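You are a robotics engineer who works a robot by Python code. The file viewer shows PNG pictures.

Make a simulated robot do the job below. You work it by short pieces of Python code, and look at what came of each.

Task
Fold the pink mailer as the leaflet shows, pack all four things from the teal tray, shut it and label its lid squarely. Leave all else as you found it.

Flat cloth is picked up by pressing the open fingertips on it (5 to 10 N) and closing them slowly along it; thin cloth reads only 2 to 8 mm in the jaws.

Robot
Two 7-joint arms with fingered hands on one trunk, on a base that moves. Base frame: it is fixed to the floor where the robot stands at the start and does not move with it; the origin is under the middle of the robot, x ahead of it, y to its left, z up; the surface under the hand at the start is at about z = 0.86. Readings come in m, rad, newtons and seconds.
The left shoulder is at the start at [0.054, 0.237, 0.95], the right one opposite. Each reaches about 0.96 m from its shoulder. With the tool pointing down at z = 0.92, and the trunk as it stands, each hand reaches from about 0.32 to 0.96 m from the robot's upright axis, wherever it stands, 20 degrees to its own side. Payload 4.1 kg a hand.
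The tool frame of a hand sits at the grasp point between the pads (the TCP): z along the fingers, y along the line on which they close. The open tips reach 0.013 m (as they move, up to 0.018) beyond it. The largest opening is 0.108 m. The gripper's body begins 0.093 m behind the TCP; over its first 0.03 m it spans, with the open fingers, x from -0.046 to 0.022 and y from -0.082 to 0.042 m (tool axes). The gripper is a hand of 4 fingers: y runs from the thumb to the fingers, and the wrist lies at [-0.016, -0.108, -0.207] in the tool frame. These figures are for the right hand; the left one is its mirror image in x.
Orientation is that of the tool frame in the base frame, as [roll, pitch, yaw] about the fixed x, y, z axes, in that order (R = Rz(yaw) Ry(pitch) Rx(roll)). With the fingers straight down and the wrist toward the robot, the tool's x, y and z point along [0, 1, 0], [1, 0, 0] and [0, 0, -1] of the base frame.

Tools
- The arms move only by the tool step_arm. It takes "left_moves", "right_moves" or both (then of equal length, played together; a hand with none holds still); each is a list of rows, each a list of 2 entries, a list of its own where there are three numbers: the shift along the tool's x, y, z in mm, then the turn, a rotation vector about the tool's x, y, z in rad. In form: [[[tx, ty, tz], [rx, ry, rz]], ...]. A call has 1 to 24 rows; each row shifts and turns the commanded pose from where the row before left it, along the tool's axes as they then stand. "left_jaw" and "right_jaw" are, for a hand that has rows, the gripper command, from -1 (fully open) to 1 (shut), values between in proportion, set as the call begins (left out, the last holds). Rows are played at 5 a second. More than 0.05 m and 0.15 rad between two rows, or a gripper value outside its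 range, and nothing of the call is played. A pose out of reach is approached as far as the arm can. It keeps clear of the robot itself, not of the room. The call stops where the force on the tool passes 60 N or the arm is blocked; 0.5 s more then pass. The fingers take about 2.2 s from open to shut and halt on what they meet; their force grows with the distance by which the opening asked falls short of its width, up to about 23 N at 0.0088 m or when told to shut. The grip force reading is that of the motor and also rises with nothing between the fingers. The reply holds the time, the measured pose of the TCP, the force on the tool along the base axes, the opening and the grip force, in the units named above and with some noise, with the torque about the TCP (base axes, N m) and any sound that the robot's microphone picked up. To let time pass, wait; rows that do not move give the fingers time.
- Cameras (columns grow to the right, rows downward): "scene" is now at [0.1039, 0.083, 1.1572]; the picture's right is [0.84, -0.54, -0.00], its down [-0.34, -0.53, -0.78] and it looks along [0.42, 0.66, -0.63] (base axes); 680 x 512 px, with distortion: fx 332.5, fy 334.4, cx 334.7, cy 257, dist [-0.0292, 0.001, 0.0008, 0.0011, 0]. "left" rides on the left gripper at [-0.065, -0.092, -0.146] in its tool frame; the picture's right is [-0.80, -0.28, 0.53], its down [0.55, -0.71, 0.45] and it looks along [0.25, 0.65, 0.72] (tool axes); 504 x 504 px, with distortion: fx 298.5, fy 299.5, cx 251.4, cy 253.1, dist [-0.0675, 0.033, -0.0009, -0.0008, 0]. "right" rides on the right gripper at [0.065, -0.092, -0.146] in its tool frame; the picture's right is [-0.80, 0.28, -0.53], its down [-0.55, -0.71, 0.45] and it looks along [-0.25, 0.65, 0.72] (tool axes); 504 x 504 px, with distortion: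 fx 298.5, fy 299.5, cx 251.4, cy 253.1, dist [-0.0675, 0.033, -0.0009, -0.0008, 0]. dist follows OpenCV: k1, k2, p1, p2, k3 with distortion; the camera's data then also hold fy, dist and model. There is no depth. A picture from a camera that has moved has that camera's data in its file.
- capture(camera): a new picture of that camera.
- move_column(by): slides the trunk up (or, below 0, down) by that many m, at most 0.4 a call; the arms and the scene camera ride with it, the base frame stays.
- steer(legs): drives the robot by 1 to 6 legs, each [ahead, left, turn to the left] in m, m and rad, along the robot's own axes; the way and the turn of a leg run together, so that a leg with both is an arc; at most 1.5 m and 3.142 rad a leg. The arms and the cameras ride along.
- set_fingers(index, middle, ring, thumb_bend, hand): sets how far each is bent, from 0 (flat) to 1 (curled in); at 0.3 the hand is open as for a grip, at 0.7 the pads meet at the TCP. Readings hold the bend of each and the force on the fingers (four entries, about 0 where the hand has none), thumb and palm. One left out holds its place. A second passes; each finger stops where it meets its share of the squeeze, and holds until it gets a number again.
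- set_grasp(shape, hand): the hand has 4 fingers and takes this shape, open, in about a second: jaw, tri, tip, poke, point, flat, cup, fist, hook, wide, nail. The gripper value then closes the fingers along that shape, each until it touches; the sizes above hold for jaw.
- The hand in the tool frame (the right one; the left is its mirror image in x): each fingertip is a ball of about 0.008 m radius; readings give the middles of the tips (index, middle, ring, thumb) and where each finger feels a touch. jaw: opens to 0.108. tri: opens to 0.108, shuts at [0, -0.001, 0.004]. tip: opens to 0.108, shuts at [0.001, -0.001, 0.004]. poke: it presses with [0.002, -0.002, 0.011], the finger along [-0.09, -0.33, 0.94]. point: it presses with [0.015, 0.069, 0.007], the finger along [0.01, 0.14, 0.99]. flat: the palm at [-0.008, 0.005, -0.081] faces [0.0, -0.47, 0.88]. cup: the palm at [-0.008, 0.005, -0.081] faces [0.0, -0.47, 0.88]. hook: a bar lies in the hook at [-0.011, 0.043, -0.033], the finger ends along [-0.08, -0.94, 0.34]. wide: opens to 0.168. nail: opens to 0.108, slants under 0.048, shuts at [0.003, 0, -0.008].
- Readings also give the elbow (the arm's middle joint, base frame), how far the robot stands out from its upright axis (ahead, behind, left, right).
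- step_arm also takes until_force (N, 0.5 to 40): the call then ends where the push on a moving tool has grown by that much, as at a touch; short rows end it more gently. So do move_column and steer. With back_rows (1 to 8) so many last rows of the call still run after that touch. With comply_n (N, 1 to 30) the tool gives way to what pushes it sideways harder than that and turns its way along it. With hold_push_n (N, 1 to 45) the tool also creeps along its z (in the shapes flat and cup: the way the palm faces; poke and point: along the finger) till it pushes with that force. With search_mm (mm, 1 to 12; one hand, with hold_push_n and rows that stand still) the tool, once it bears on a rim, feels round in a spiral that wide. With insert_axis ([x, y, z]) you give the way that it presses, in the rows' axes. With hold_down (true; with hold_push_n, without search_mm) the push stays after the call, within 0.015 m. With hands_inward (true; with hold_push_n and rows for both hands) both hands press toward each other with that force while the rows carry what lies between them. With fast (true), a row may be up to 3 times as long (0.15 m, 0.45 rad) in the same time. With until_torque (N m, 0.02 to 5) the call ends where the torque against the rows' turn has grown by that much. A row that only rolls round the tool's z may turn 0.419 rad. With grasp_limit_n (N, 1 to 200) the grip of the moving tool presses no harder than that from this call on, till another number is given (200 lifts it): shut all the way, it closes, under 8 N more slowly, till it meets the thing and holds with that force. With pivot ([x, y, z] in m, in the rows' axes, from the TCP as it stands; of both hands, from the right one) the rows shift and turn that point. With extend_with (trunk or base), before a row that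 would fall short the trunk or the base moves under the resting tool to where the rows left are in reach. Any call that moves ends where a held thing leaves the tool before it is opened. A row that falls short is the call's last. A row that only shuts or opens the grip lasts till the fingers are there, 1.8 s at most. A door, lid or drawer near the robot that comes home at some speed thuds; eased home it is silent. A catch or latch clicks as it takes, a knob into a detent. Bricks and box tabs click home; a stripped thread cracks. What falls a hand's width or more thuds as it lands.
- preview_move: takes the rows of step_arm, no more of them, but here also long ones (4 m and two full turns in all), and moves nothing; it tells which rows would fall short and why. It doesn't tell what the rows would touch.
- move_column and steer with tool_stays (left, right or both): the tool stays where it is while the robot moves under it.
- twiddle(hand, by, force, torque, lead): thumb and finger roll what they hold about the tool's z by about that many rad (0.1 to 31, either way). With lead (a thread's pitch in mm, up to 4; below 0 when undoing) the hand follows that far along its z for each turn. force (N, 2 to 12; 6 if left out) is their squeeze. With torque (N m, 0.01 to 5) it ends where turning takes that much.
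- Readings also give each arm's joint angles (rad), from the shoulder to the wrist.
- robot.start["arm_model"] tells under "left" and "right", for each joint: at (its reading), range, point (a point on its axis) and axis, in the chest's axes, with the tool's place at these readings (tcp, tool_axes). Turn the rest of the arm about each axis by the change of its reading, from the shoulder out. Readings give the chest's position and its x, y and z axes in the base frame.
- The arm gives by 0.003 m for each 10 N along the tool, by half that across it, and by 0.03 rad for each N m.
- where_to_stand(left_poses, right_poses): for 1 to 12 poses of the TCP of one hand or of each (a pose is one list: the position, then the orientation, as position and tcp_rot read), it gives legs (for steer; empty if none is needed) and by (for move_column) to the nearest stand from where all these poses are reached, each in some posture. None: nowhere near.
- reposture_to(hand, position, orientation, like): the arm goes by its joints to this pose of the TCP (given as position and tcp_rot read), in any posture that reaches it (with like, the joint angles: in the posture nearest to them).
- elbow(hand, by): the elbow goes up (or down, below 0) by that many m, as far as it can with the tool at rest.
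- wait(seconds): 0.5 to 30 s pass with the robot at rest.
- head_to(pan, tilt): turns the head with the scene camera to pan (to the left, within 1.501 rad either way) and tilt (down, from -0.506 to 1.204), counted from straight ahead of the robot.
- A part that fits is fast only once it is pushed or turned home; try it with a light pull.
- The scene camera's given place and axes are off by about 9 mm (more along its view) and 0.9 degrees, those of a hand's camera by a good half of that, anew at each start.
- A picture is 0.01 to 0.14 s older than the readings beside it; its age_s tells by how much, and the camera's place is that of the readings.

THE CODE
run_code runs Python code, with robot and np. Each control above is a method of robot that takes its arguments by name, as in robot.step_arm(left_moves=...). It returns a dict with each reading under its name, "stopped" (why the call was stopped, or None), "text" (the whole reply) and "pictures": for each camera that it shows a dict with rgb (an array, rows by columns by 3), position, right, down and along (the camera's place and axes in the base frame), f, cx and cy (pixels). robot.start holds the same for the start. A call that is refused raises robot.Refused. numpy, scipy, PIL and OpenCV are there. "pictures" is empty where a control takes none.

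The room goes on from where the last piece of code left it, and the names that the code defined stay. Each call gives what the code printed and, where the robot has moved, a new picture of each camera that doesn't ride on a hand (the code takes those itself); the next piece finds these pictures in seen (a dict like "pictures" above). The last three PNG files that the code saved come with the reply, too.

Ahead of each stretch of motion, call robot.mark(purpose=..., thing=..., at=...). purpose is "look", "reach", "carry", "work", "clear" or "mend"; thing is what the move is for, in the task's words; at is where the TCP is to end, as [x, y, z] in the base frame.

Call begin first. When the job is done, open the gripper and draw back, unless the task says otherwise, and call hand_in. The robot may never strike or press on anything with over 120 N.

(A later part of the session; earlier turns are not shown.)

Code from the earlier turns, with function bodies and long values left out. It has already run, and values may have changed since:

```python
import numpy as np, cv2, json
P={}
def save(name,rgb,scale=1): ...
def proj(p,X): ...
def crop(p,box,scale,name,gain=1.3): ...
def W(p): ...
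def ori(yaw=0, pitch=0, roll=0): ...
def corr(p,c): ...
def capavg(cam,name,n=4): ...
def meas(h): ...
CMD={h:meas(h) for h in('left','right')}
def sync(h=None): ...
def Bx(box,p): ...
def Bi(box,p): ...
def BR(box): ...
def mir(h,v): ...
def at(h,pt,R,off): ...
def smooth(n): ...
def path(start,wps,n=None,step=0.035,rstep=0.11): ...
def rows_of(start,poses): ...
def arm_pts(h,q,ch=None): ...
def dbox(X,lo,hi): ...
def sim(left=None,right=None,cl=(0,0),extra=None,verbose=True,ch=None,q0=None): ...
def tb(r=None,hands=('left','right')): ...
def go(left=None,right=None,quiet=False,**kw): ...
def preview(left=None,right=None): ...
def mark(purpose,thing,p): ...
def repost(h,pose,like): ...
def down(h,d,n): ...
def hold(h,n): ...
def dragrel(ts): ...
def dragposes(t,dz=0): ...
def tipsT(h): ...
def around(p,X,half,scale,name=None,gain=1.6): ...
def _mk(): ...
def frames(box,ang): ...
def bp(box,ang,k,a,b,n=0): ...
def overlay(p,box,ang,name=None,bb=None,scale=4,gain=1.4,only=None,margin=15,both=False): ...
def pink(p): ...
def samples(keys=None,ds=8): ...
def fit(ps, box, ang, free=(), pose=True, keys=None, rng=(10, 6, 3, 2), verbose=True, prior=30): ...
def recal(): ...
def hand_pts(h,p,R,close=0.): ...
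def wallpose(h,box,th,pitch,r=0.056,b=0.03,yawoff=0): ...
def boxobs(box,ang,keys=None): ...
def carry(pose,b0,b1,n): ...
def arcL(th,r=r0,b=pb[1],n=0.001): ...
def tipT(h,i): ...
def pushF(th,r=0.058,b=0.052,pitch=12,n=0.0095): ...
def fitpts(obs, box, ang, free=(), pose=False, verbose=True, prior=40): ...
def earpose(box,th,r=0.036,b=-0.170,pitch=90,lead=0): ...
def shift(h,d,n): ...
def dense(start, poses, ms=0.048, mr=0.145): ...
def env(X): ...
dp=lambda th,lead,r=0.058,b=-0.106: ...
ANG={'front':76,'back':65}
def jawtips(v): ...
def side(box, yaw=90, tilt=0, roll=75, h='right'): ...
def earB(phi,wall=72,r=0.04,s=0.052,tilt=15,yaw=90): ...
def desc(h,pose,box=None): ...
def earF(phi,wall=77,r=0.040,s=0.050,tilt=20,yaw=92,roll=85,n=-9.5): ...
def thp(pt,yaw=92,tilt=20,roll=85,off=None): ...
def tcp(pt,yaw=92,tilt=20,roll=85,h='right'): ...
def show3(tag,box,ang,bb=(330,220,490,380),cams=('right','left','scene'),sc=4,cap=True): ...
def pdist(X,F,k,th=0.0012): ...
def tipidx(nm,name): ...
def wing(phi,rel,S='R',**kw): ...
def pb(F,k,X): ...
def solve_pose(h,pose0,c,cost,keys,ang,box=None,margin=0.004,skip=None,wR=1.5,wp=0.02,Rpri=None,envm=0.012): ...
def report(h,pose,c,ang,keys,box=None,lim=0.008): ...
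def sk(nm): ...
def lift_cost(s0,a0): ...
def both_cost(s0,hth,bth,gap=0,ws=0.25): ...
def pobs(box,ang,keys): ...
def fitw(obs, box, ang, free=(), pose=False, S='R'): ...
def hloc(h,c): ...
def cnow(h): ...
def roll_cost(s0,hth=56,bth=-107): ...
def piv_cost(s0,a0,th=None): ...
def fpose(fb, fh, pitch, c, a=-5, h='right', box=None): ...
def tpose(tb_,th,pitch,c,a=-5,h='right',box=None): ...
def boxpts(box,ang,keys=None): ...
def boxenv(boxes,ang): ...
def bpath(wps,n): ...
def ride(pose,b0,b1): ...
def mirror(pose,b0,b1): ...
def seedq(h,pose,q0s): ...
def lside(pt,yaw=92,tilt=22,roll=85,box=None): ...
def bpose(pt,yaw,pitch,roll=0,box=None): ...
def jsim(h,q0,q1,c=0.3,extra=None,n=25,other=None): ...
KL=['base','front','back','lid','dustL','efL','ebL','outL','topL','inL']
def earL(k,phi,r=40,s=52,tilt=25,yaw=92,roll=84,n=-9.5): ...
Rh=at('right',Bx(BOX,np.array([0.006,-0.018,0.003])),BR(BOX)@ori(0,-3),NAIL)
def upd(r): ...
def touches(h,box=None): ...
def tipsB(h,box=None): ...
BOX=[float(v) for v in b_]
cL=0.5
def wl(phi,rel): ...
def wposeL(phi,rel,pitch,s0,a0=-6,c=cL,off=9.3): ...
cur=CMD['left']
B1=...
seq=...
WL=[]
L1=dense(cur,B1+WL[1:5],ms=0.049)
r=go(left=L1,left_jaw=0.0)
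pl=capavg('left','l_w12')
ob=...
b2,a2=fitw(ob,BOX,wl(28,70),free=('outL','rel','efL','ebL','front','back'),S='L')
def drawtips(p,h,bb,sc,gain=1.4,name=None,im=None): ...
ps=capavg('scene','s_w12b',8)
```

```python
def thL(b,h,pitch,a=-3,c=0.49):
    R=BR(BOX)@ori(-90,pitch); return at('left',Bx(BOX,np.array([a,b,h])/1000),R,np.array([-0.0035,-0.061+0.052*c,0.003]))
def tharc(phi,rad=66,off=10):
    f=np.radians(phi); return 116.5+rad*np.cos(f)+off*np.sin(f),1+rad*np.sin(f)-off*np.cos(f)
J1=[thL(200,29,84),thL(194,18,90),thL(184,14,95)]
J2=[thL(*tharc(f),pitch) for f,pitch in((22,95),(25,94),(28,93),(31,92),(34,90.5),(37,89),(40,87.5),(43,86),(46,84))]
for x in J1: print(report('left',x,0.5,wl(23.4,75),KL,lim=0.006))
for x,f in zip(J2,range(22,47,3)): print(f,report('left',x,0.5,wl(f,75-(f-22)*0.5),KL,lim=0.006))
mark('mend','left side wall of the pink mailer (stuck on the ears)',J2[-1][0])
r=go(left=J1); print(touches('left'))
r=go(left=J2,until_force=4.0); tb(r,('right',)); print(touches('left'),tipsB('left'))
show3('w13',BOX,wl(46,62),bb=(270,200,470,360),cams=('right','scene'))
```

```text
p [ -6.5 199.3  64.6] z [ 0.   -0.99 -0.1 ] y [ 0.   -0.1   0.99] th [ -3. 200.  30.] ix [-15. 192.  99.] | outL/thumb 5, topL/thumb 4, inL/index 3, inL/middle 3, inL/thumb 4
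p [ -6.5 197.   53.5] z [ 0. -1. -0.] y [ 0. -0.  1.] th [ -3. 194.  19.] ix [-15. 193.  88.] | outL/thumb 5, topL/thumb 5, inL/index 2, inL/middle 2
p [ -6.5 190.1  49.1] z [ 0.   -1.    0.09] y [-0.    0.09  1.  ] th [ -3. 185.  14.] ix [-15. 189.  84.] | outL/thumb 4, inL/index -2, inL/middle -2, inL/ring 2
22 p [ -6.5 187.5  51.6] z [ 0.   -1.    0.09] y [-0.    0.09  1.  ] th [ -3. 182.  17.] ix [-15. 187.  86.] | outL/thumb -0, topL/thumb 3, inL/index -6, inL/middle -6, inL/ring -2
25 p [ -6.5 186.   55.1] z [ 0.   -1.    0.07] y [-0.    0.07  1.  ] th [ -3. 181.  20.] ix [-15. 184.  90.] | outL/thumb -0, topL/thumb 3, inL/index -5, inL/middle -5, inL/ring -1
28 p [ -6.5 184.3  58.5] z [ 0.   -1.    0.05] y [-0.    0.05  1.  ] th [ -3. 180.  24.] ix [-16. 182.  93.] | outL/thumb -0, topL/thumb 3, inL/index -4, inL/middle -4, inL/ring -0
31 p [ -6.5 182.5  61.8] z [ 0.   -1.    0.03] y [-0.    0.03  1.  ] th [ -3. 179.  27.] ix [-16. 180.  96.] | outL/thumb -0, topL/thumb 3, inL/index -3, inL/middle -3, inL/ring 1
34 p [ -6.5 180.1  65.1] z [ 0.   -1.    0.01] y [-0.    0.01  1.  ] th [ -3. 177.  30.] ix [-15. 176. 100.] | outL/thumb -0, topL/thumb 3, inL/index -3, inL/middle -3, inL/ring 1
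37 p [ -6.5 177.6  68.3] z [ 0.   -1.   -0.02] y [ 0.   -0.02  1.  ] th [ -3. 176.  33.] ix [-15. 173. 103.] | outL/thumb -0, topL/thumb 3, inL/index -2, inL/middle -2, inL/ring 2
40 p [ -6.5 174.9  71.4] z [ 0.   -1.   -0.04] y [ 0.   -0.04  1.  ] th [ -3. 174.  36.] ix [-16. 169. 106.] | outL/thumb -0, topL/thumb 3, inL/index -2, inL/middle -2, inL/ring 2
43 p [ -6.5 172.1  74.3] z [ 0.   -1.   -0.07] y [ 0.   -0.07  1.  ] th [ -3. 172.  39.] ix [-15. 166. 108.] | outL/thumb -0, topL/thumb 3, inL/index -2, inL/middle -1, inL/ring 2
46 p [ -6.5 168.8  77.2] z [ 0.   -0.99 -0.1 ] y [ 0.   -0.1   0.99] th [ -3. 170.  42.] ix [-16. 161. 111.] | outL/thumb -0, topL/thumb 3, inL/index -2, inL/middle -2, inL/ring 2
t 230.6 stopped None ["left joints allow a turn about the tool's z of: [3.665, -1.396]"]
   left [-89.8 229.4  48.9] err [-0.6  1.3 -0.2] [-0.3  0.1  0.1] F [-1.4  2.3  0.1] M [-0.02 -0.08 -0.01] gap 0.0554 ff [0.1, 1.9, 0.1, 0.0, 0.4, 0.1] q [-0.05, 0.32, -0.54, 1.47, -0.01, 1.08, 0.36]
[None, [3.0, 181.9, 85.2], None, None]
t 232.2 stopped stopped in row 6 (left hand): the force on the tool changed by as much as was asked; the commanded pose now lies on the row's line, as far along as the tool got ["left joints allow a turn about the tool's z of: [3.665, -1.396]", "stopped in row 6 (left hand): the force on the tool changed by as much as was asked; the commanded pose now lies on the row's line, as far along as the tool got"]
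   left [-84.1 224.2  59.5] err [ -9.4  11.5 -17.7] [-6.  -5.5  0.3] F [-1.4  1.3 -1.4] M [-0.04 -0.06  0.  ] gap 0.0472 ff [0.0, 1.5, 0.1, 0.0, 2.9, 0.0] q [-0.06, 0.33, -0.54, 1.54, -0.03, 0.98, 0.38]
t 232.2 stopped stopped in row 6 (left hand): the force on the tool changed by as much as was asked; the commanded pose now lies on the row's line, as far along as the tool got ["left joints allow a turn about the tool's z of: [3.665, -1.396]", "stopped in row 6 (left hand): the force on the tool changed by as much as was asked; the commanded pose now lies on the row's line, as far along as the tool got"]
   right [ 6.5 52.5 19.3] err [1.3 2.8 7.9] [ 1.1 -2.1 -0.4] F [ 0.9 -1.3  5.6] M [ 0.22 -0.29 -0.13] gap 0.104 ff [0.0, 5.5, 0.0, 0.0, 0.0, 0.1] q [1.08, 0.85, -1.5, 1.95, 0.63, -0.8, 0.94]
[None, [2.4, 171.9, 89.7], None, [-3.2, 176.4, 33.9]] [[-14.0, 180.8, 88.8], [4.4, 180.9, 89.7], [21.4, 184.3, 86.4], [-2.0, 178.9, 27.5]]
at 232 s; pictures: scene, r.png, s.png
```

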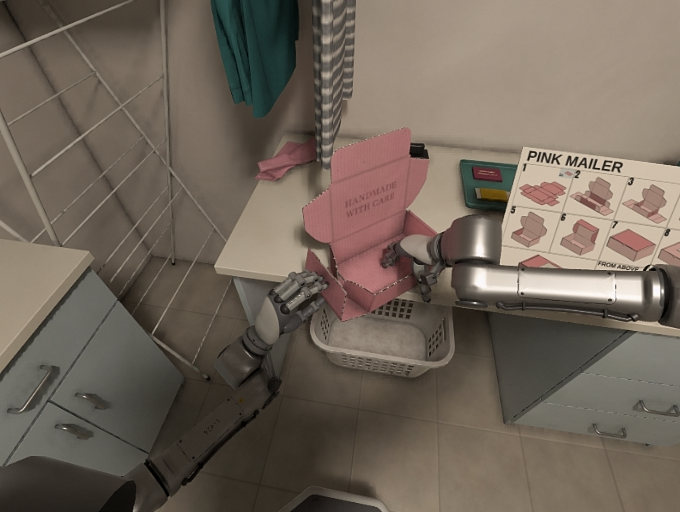

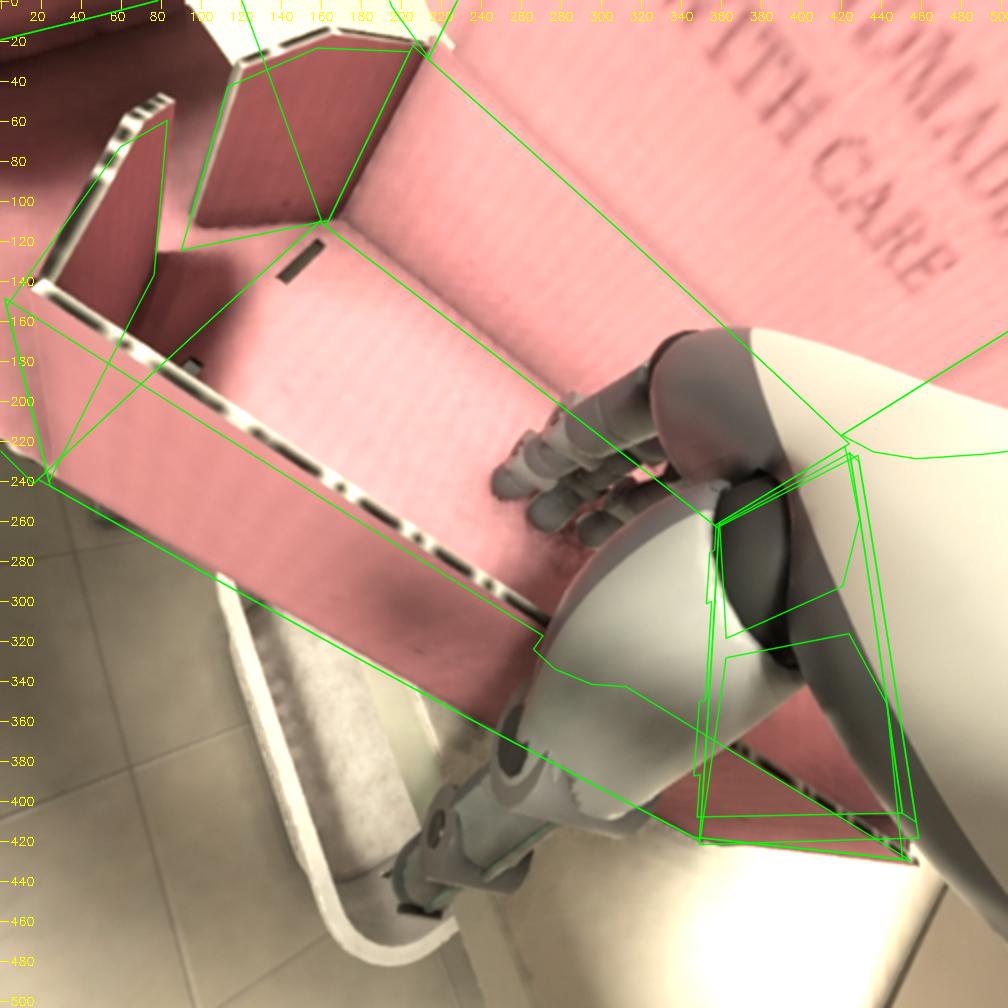

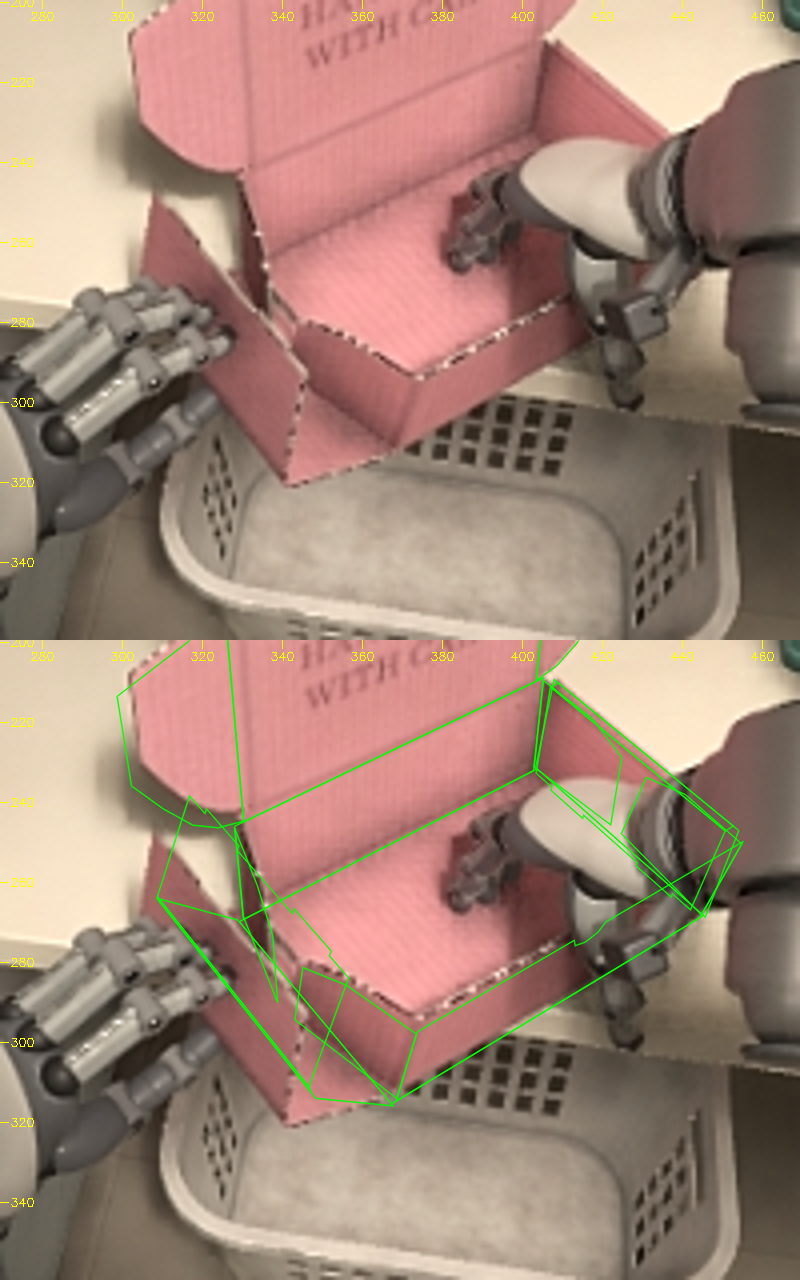

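```python
sync('left'); sync('right')
cL=0.49
def thL(b,h,pitch,a=-6,c=cL):
    R=BR(BOX)@ori(-90,pitch); return at('left',Bx(BOX,np.array([a,b,h])/1000),R,np.array([-0.0035,-0.061+0.052*c,0.003]))
def wing_state(pose,rel,c=cL):
    L,rad,nm=hloc('left',c); X=pose[0]+L@pose[1].T; m=nm=='thumb'
    for f in np.arange(95,5,-1.):
        F=frames(BOX,wl(f,rel)); d=np.min([pdist(X[m],F,k)-rad[m] for k in('outL','topL','inL')],0)
        if d.min()<0: return f+1,int(m.sum()-1-d.argmin())
    return 5,None
def ear_state(pose,k,c=cL):
    L,rad,nm=hloc('left',c); X=pose[0]+L@pose[1].T
    for f in np.arange(135,71,-1.):
        d=pdist(X,frames(BOX,dict(ANG,**{k:f})),k)-rad
        if d.min()<0: return f+1
    return 72
G=[thL(196,20,92),thL(211,29,88),thL(216,41,81),thL(217,42,73),thL(217,42,65),thL(216,40,57),thL(214,37,49),thL(212,33,41),thL(210,28,33),thL(208,24,26)]
K=[thL(202,28,22),thL(196,34,17),thL(190,42,11),thL(183,52,5),thL(175,62,2),thL(165,73,2),thL(154,84,5),thL(143,92,12),thL(135,97,20)]
for x in G+K:
    f,j=wing_state(x,46); e1,e2=ear_state(x,'efL'),ear_state(x,'ebL')
    A=wing(f,46,'L',efL=e1,ebL=e2); cl=pb(frames(BOX,A),'outL',bp(BOX,A,'ebL',77.5,184))[2]
    print('phi',f,j,'ears',e1,e2,'corner gap %.1f'%cl,report('left',x,cL,A,['outL','inL','dustL','lid','front','back'],lim=0.012).split('th ')[1])
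q=sim(left=G+K,cl=(0.5,0))
```

```text
phi 20.0 0 ears 72 72 corner gap 2.7 [ -6. 197.  20.] ix [-19. 197.  91.] | outL/thumb 1, inL/index-3 -9, inL/middle-4 -9, inL/ring-3 -5, inL/thumb 2
phi 13.0 0 ears 72 72 corner gap 5.3 [ -6. 212.  29.] ix [-18. 208.  99.] | inL/index-3 10, inL/thumb 0
phi 15.0 0 ears 72 72 corner gap 4.5 [ -6. 217.  41.] ix [-18. 204. 111.] | inL/thumb 1
phi 14.0 0 ears 72 72 corner gap 4.9 [ -6. 217.  42.] ix [-18. 195. 109.] | inL/thumb 0
phi 14.0 0 ears 72 72 corner gap 4.9 [ -6. 217.  42.] ix [-18. 186. 106.] | inL/thumb 0
phi 14.0 0 ears 72 72 corner gap 4.9 [ -6. 216.  40.] ix [-18. 177.  99.] | inL/thumb 0
phi 15.0 0 ears 72 72 corner gap 4.5 [ -6. 214.  37.] ix [-18. 167.  90.] | inL/thumb 1
phi 14.0 0 ears 72 72 corner gap 4.9 [ -6. 212.  33.] ix [-18. 158.  79.] | inL/thumb 0
phi 15.0 9 ears 72 72 corner gap 4.5 [ -6. 210.  28.] ix [-18. 150.  66.] | inL/thumb-9 1
phi 19.0 10 ears 72 72 corner gap 3.1 [ -6. 208.  24.] ix [-18. 144.  54.] | outL/thumb 11, inL/thumb-10 2
phi 24.0 11 ears 79.0 78.0 corner gap 4.3 [ -6. 202.  28.] ix [-18. 136.  54.] | outL/thumb 7, inL/thumb-11 1
phi 31.0 11 ears 86.0 87.0 corner gap 8.3 [ -6. 196.  34.] ix [-18. 128.  54.] | outL/thumb 6, inL/thumb-11 2
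phi 38.0 11 ears 93.0 96.0 corner gap 14.3 [ -6. 190.  43.] ix [-18. 121.  54.] | outL/thumb 5, inL/thumb-11 2
phi 45.0 11 ears 101.0 103.0 corner gap 20.3 [ -6. 183.  53.] ix [-18. 113.  57.] | outL/thumb 3, inL/thumb-11 2
phi 52.0 0 ears 108.0 108.0 corner gap 25.5 [ -6. 175.  63.] ix [-18. 104.  63.] | outL/thumb 2, inL/thumb 1
phi 60.0 0 ears 112.0 72 corner gap -11.4 [ -6. 165.  74.] ix [-18.  94.  74.] | outL/thumb 3, inL/thumb 0
phi 67.0 0 ears 72 72 corner gap -13.5 [ -6. 154.  85.] ix [-18.  84.  89.] | outL/thumb 6, inL/thumb 0
phi 73.0 0 ears 72 72 corner gap -15.1 [ -6. 143.  92.] ix [-18.  74. 106.] | outL/thumb 10, inL/thumb 1
phi 76.0 0 ears 72 72 corner gap -15.9 [ -6. 135.  97.] ix [-18.  68. 120.] | inL/index-4 12, inL/thumb 0
  n 19 joint margin {'left': (np.float64(0.28), 12)} {'left': [0.79, 0.92, -1.19, 2.21, 0.32, -0.76, 0.92]}
at 232 s; pictures: none, as the robot has not moved
```

```python
LL=dense(CMD['left'],G+K[:5]); print(len(LL))
pR,RR=CMD['right']; Rr=[(np.array([pR[0],pR[1],z]),Rh[1]) for z in (0.016,0.0125,0.0112)]
mark('mend','left ears and side wall of the pink mailer',LL[-1][0])
r=go(left=LL,right=Rr,left_jaw=-0.04); print(touches('left'),tipsB('left'),cnow('left'))
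show3('w14',BOX,wing(52,46,'L',efL=108,ebL=108),bb=(270,200,470,360),cams=('right','scene'))
```

```text
15
t 235.7 stopped None ["left joints allow a turn about the tool's z of: [3.84, -1.222]", "right joints allow a turn about the tool's z of: [1.745, -0.524]"]
   left [-59.1 190.5  65.8] err [-2.3  1.1 -0.4] [ 0.1  0.2 -0.1] F [-2.   2.8  1.1] M [ 0.03 -0.02  0.  ] gap 0.056 ff [0.4, 0.0, 0.2, 0.1, 2.8, 0.0] q [0.92, 0.92, -1.28, 2.22, 0.63, -0.96, 0.82]
   right [ 6.2 52.2 15.3] err [-0.3 -0.3  4.1] [ 0.7 -1.   0. ] F [-0.6 -2.8 13.3] M [ 0.52 -0.79 -0.14] gap 0.104 ff [0.0, 13.1, 0.1, 0.0, 0.0, 0.1] q [1.09, 0.84, -1.51, 1.94, 0.67, -0.8, 0.92]
[None, None, None, [-6.7, 173.4, 61.3]] [[-18.4, 108.7, 62.8], [-0.8, 106.7, 62.9], [17.8, 108.9, 66.7], [-6.0, 180.5, 62.0]] (0.5245283018867924, 0.49629629629629624, 0.5351851851851852, 0.43076923076923074)
at 236 s; pictures: scene, r.png, s.png
```

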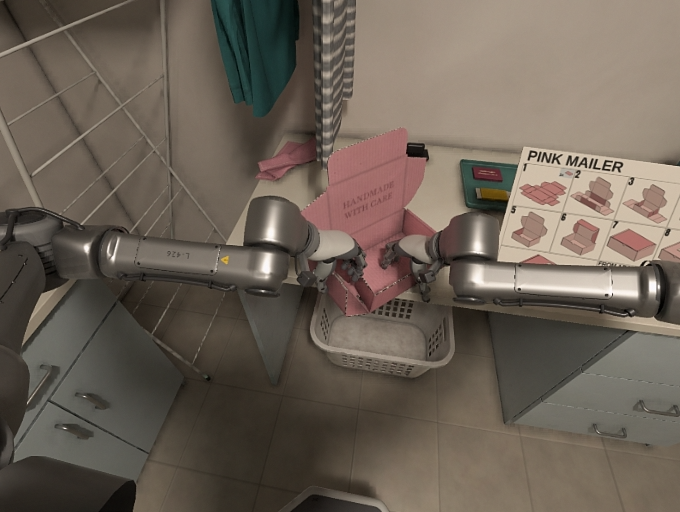

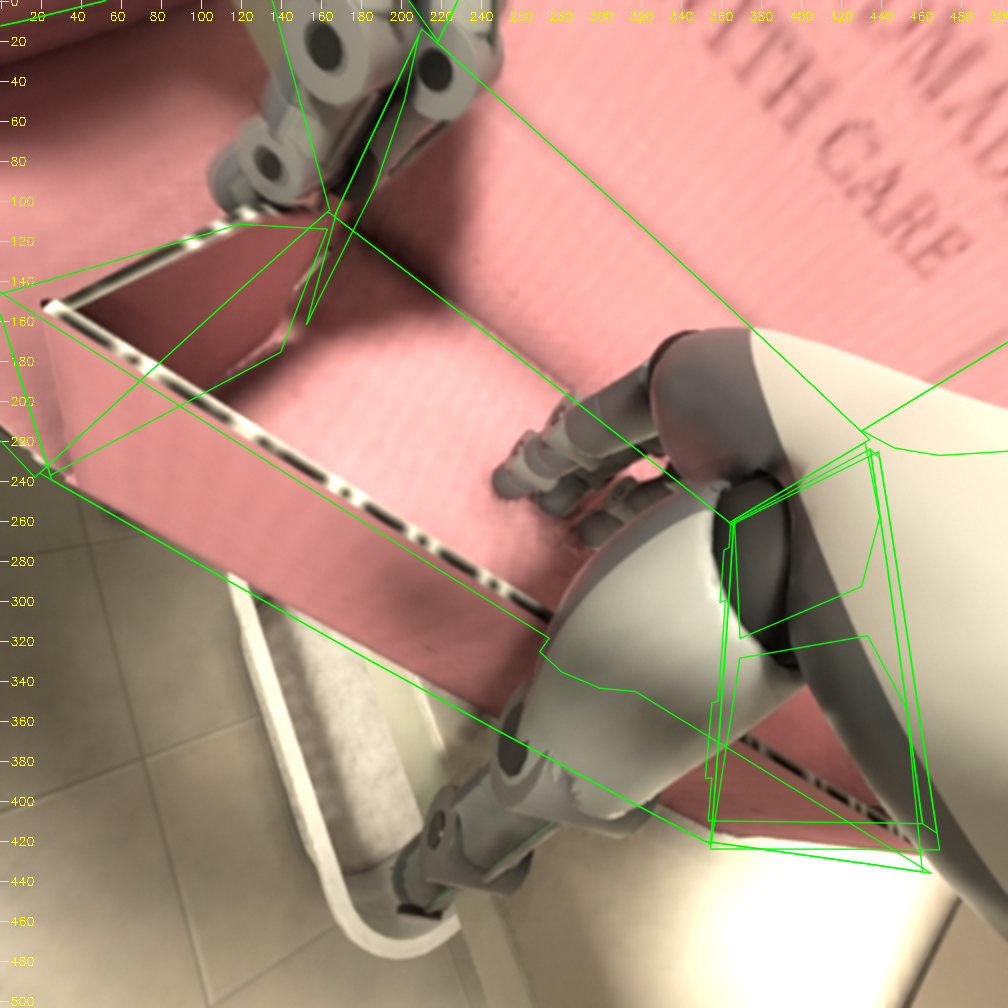

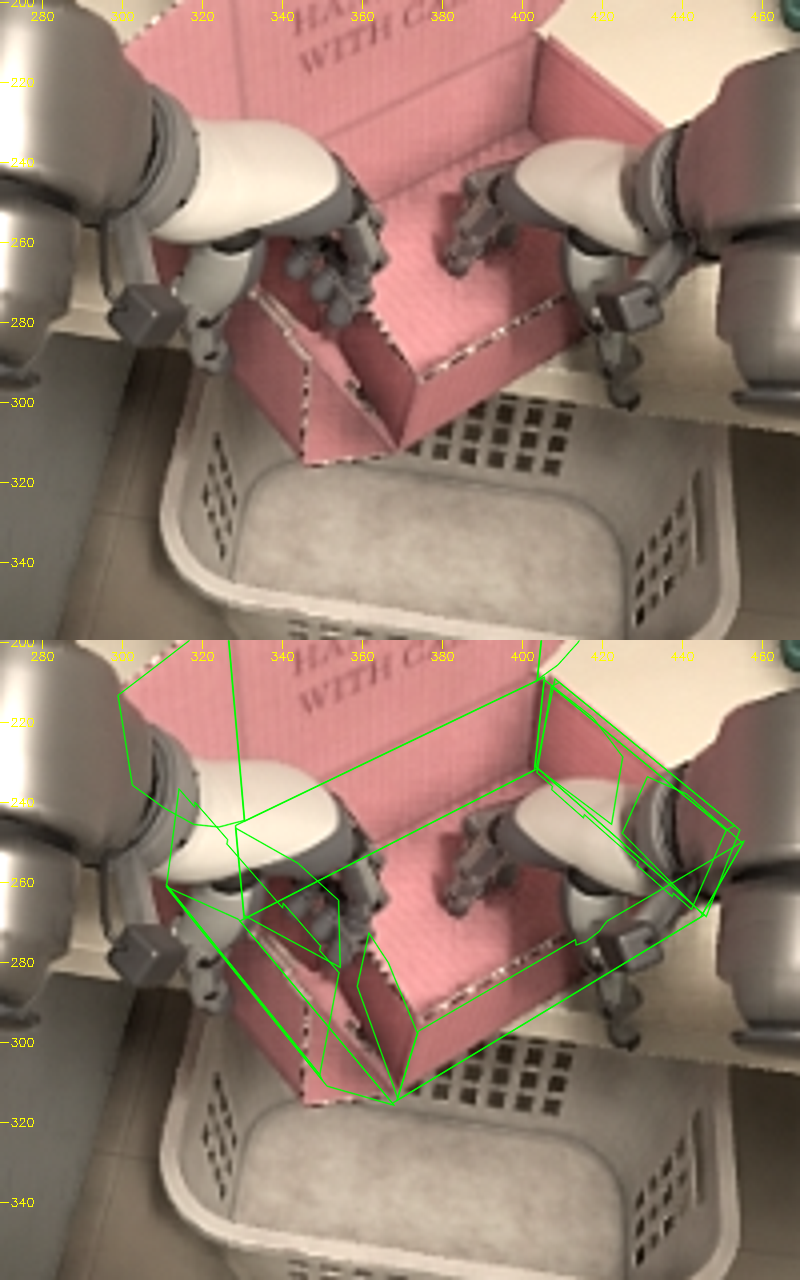

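```python
b_,a_=fit([P['s_w14'],P['r_w14']],BOX,wl(45,46),free=('back','front'),keys=['lid','tuck','dustR','dustL','front','outR','topR'])
ob=[('s_w14','outL',(-76,191.5),(346,315.5)),('s_w14','inL',(-69,269),(346.5,289)),('s_w14','base',(-74.5,116.5),(368.5,312.5))]
b2,a2=fitw(ob,b_,a_,free=('outL','rel'),S='L')
print(tipsB('left',b2),touches('left',b2),tipsB('right',b2))
BOX=b2; ANG.update(back=a2['back'],front=a2['front'])
K2=[thL(165,72,3),thL(154,83,6),thL(143,91,13),thL(134,96,21),thL(132,97,29),thL(132,97,37),thL(132,97,45),thL(132,97,53),thL(134,95,60),thL(139,87,64),thL(143,73,62),thL(137,63,57)]
WL2=[wposeL(*s)[0] for s in seq[9:]]
for x in K2+WL2:
    f,j=wing_state(x,46)
    print('phi',f,j,report('left',x,cL,wl(f,46),['outL','inL','dustL','lid','front','back'],lim=0.012).split('th ')[1])
LL=dense(CMD['left'],K2+WL2); print(len(LL)); q=sim(left=LL,cl=(0.5,0))
```

```text
fit box [0.0483, 0.0963, 44.2568] {'back': np.float64(84.1), 'front': np.float64(83.6)} n [100, 45] med 0.41 {'back': 0, 'front': 60}
fitw [0.0483, 0.0963, 44.2568] {'front': 83.6, 'back': 84.1, 'ebR': 90.0, 'efR': 90.0, 'outR': 90.0, 'topR': 90.0, 'inR': 90.0, 'ebL': 73.0, 'efL': 74.0, 'outL': 40.9, 'topL': 26.4, 'inL': 26.4} res [1.0, 0.3, 0.3, 0.6, -0.9, 2.0]
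[[-19.7, 109.2, 62.8], [-2.1, 106.9, 62.9], [16.6, 108.8, 66.7], [-6.2, 180.8, 62.0]] [None, None, None, [-7.0, 173.7, 61.3]] [[0.5, 5.6, 9.1], [4.8, -14.6, 9.6], [0.2, -31.9, 13.1], [-122.2, -7.0, 15.3]]
phi 60.0 0 [ -6. 165.  73.] ix [-18.  94.  75.] | outL/thumb 3, inL/thumb 0
phi 67.0 0 [ -6. 154.  84.] ix [-18.  84.  89.] | outL/thumb 6, inL/thumb 0
phi 73.0 0 [ -6. 143.  91.] ix [-19.  74. 106.] | outL/thumb 9, inL/thumb 0
phi 77.0 0 [ -6. 134.  96.] ix [-18.  68. 120.] | inL/index-4 10, inL/thumb 0
phi 78.0 0 [ -6. 132.  97.] ix [-18.  70. 130.] | inL/index-3 6, inL/middle-3 9, inL/ring 10, inL/thumb 0
phi 78.0 0 [ -6. 132.  97.] ix [-18.  75. 139.] | inL/index-2 3, inL/middle-1 4, inL/ring 3, inL/thumb 0
phi 78.0 0 [ -6. 132.  97.] ix [-18.  81. 146.] | inL/index -1, inL/middle -0, inL/ring -1, inL/thumb 0
phi 78.0 0 [ -6. 132.  97.] ix [-18.  89. 153.] | inL/index 1, inL/middle 1, inL/ring 4, inL/thumb 0
phi 78.0 0 [ -6. 134.  95.] ix [-18.  98. 156.] | outL/thumb 11, inL/index 6, inL/middle 6, inL/ring 10, inL/thumb 1
phi 78.0 0 [ -6. 139.  87.] ix [-18. 107. 150.] | outL/thumb 5, inL/index 9, inL/middle 9, inL/thumb 1
phi 78.0 0 [ -6. 143.  73.] ix [-18. 109. 135.] | outL/thumb 1, inL/index 2, inL/middle 2, inL/ring 6, inL/thumb 4
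phi 81.0 0 [ -6. 137.  63.] ix [-19.  98. 122.] | outL/thumb 1, inL/index -9, inL/middle -9, inL/ring -5, inL/thumb 11
phi 86.0 0 [ -2. 131.  62.] ix [-15.  87. 117.] | outL/thumb 0, inL/index -8, inL/middle -8, inL/ring -7
phi 88.0 0 [ -2. 130.  59.] ix [-15.  79. 108.] | outL/thumb 1, inL/index-2 -6, inL/middle-1 -8, inL/ring -4
phi 89.0 0 [ -2. 128.  55.] ix [-15.  72.  98.] | outL/thumb 0, inL/index-3 -8, inL/middle-4 -5, inL/ring-2 -7
phi 88.0 0 [ -2. 128.  49.] ix [-15.  70.  88.] | outL/thumb 0, inL/index-4 -9, inL/middle-5 -8, inL/ring-4 -6
phi 88.0 0 [ -2. 129.  41.] ix [-15.  69.  78.] | outL/thumb 1, inL/index-6 -9, inL/middle-7 -8, inL/ring-6 -6
17
  n 17 joint margin {'left': (np.float64(0.31), 2)} {'left': [0.51, 0.82, -1.08, 2.03, -0.1, -0.46, 1.01]}
at 236 s; pictures: none, as the robot has not moved
```

```python
K2=[thL(165,72,3),thL(153,84,6),thL(141,94,13),thL(131,102,21),thL(126,106,29),thL(125,107,37),thL(125,107,45),thL(125,107,53),thL(129,102,60),thL(136,89,64),thL(141,74,62),thL(136,63,57)]
for x in K2[3:]:
    f,j=wing_state(x,52)
    print('phi',f,j,report('left',x,cL,wl(f,52),['outL','inL','dustL','lid','front','back'],lim=0.012).split('th ')[1])
LL=dense(CMD['left'],K2+WL2); print(len(LL))
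mark('work','left inner wall of the pink mailer',LL[-1][0])
r=go(left=LL); tb(r,('right',)); print(touches('left'),tipsB('left'),cnow('left'))
show3('w15',BOX,wl(89,105),bb=(270,200,470,360),cams=('right','scene'))
```

```text
phi 75.0 0 [ -6. 131. 102.] ix [-18.  65. 126.] | inL/thumb 1
phi 76.0 0 [ -6. 126. 106.] ix [-18.  64. 139.] | inL/thumb 0
phi 76.0 0 [ -6. 125. 107.] ix [-18.  68. 149.] | inL/thumb 0
phi 76.0 0 [ -6. 125. 107.] ix [-18.  74. 156.] | inL/thumb 0
phi 76.0 0 [ -6. 125. 107.] ix [-18.  82. 163.] | inL/thumb 0
phi 76.0 0 [ -6. 129. 102.] ix [-18.  93. 163.] | inL/thumb 0
phi 79.0 0 [ -6. 136.  89.] ix [-18. 104. 152.] | outL/thumb 5, inL/thumb 1
phi 79.0 0 [ -6. 141.  74.] ix [-18. 107. 136.] | outL/thumb 0, inL/index 10, inL/middle 10, inL/thumb 4
phi 82.0 0 [ -6. 136.  63.] ix [-18.  97. 122.] | outL/thumb 1, inL/index -2, inL/middle -2, inL/ring 2, inL/thumb 11
17
t 239.9 stopped None ["left joints allow a turn about the tool's z of: [4.189, -1.745]"]
   left [-31.1 163.5  88.6] err [-5.2 -0.4 26.4] [-0.4 -0.5 -0.4] F [-4.   3.4 49.6] M [ 0.31  0.52 -0.02] gap 0.0605 ff [0.1, 0.0, 0.1, 0.1, 50.7, 0.1] q [0.51, 0.83, -1.04, 2.09, -0.01, -0.51, 0.92]
t 239.9 stopped None ["left joints allow a turn about the tool's z of: [4.189, -1.745]"]
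   right [ 5.1 55.3 18. ] err [-1.4  2.7  6.8] [ 0.6 -1.4  0.3] F [ 4.1  1.3 16. ] M [ 0.52 -0.93 -0.08] gap 0.1033 ff [0.0, 15.4, 0.1, 0.0, 0.0, 0.1] q [1.1, 0.83, -1.52, 1.92, 0.67, -0.79, 0.91]
[None, None, None, [-14.3, 114.2, 73.8]] [[-19.0, 71.0, 105.8], [0.2, 71.6, 105.2], [17.4, 73.2, 109.4], [-10.8, 116.3, 81.8]] (0.45849056603773575, 0.487037037037037, 0.4703703703703704, 0.8980769230769231)
at 240 s; pictures: scene, r.png, s.png
```

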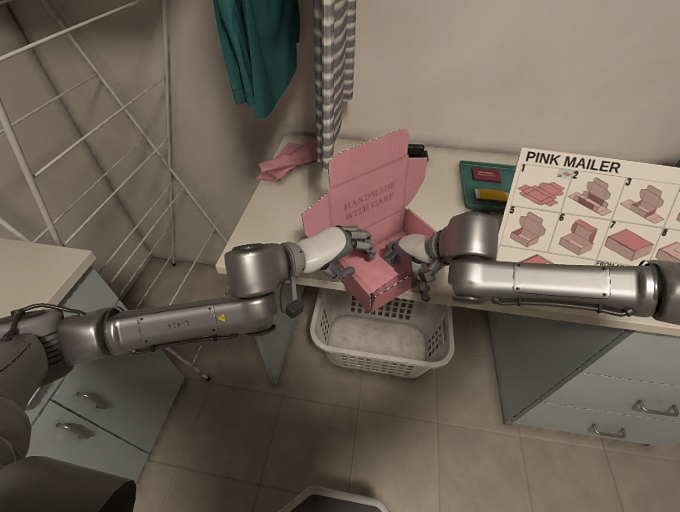

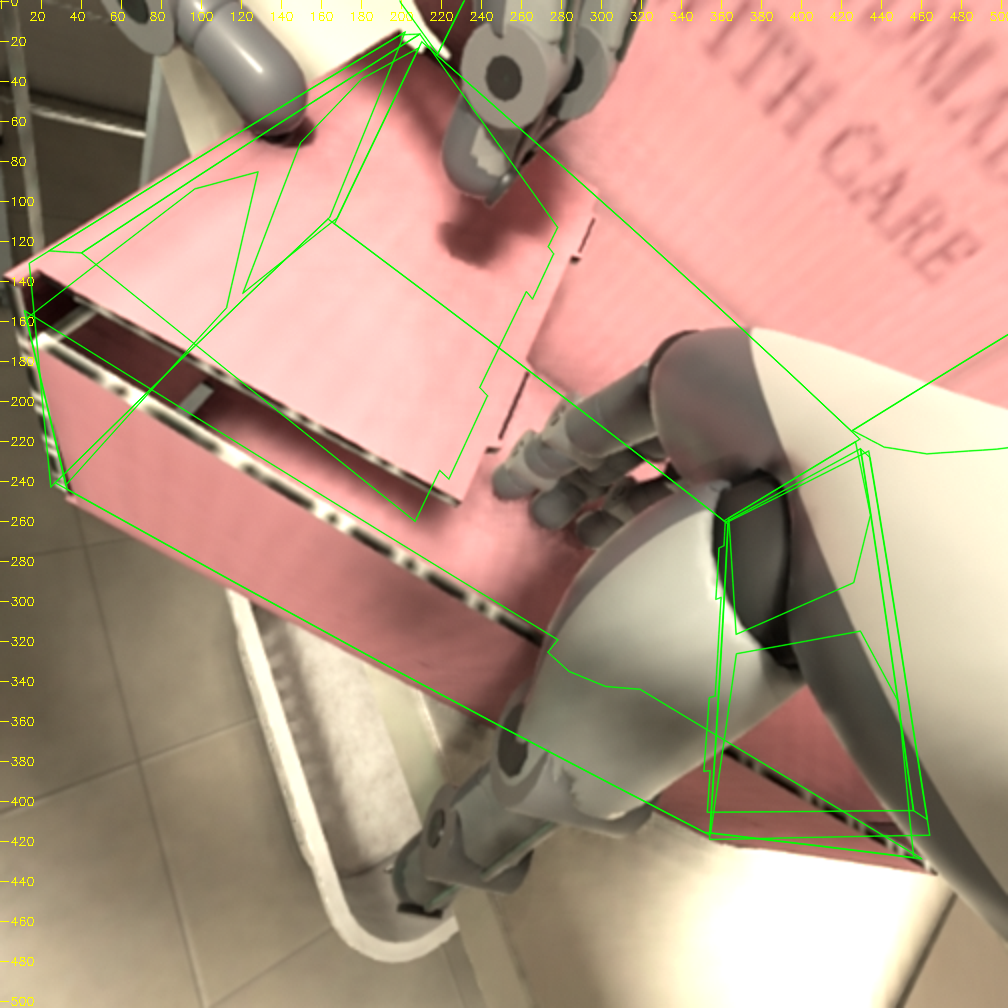

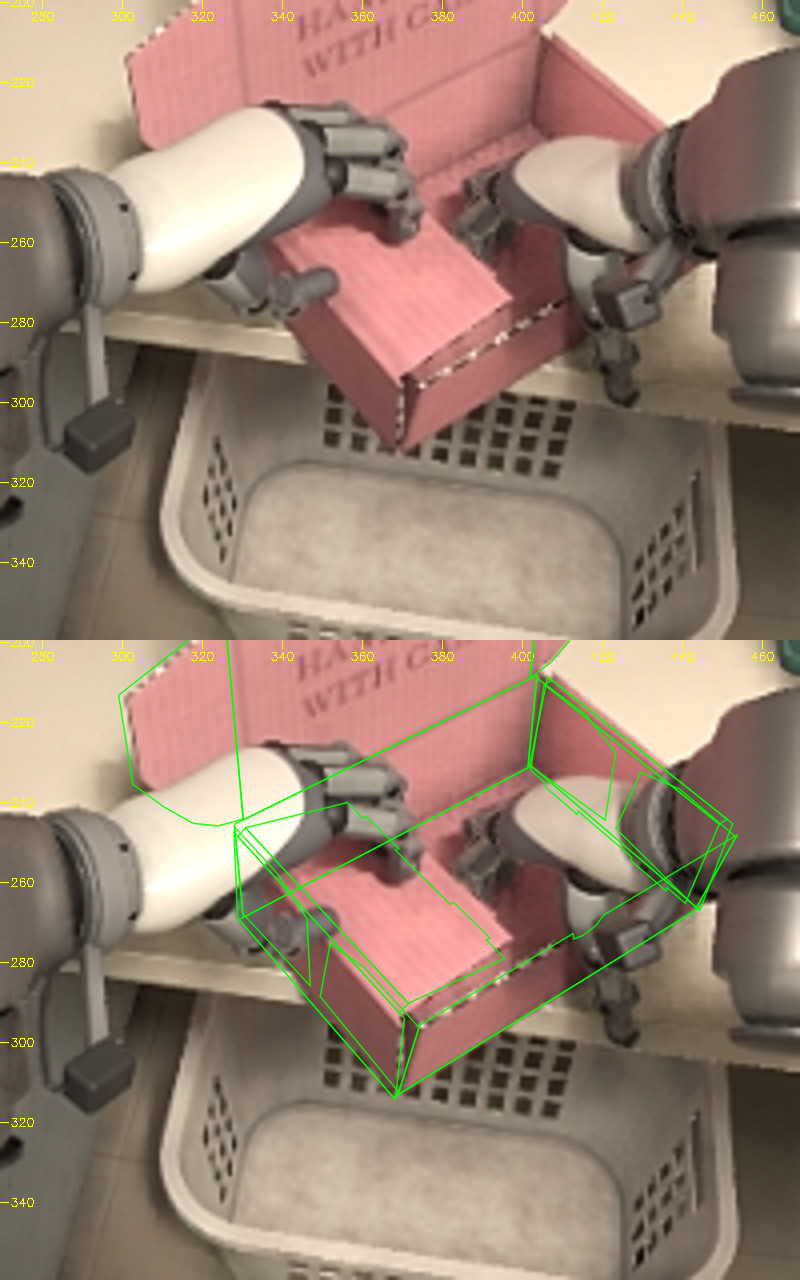

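```python
p,R=CMD['left']; print(Bi(BOX,p+R@np.array([0.0035,-0.061+0.052*cL,0.003]))*1000)
M1=[thL(126,52,25,a=-5),thL(124,63,17,a=-7),thL(122,73,9,a=-8),thL(121,81,3,a=-8),thL(121,83,2,a=-8)]
for x in M1: print(report('left',x,cL,wl(90,90),['inL'],lim=0.02))
mark('mend','left inner wall of the pink mailer (thumb caught on its top)',M1[-1][0])
r=go(left=M1); tb(r,('right',)); print(touches('left'),tipsB('left'),cnow('left'))
show3('w16',BOX,wl(90,90),bb=(270,200,470,360),cams=('right','scene'))
```

```text
[ -2.5        128.43012452  40.33605037]
p [-8.5 95.1 69.7] z [ 0.   -0.42 -0.91] y [ 0.   -0.91  0.42] th [ -5. 126.  52.] ix [-18.  62.  81.] | inL/index -9, inL/middle -9, inL/ring -6, inL/thumb-3 17
p [-10.5  90.9  76.3] z [ 0.   -0.29 -0.96] y [ 0.   -0.96  0.29] th [ -7. 124.  63.] ix [-19.  56.  83.] | inL/index -8, inL/middle -7, inL/ring -4, inL/thumb-1 8
p [-11.5  87.4  81.5] z [ 0.   -0.16 -0.99] y [ 0.   -0.99  0.16] th [ -8. 122.  74.] ix [-20.  52.  83.] | inL/index -7, inL/middle -7, inL/ring -3, inL/thumb 2
p [-11.5  85.7  85.9] z [ 0.   -0.05 -1.  ] y [ 0.   -1.    0.05] th [ -8. 121.  82.] ix [-20.  50.  84.] | inL/index -7, inL/middle -7, inL/ring -3, inL/thumb -1
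p [-11.5  85.6  87.2] z [ 0.   -0.03 -1.  ] y [ 0.   -1.    0.03] th [ -8. 121.  84.] ix [-20.  50.  84.] | inL/index -6, inL/middle -6, inL/ring -2, inL/thumb -1
t 241.4 stopped None ["left joints allow a turn about the tool's z of: [3.665, -2.094]"]
   left [-21.5 150.3  88.3] err [-1.8  0.7  1.1] [-0.1 -0.3  0.1] F [-0.2  2.   0.8] M [ 0.08  0.   -0.02] gap 0.0666 ff [0.0, 0.0, 0.0, 0.0, 1.5, 0.0] q [1.07, 0.84, -1.35, 2.11, 0.68, -0.95, 0.89]
t 241.4 stopped None ["left joints allow a turn about the tool's z of: [3.665, -2.094]"]
   right [ 7.5 54.7 17.5] err [1.  2.2 6.3] [ 0.8 -1.1  0.4] F [ 1.   1.  15.1] M [ 0.53 -0.79  0.03] gap 0.1037 ff [0.1, 14.8, 0.1, 0.1, 0.0, 0.1] q [1.1, 0.84, -1.51, 1.94, 0.67, -0.8, 0.92]
[None, None, None, [-7.5, 128.5, 80.1]] [[-20.9, 50.5, 86.0], [-1.8, 51.5, 85.8], [15.1, 51.3, 90.1], [-8.0, 133.9, 85.6]] (0.45849056603773575, 0.487037037037037, 0.47777777777777775, 0.2769230769230769)
at 242 s; pictures: scene, r.png, s.png
```

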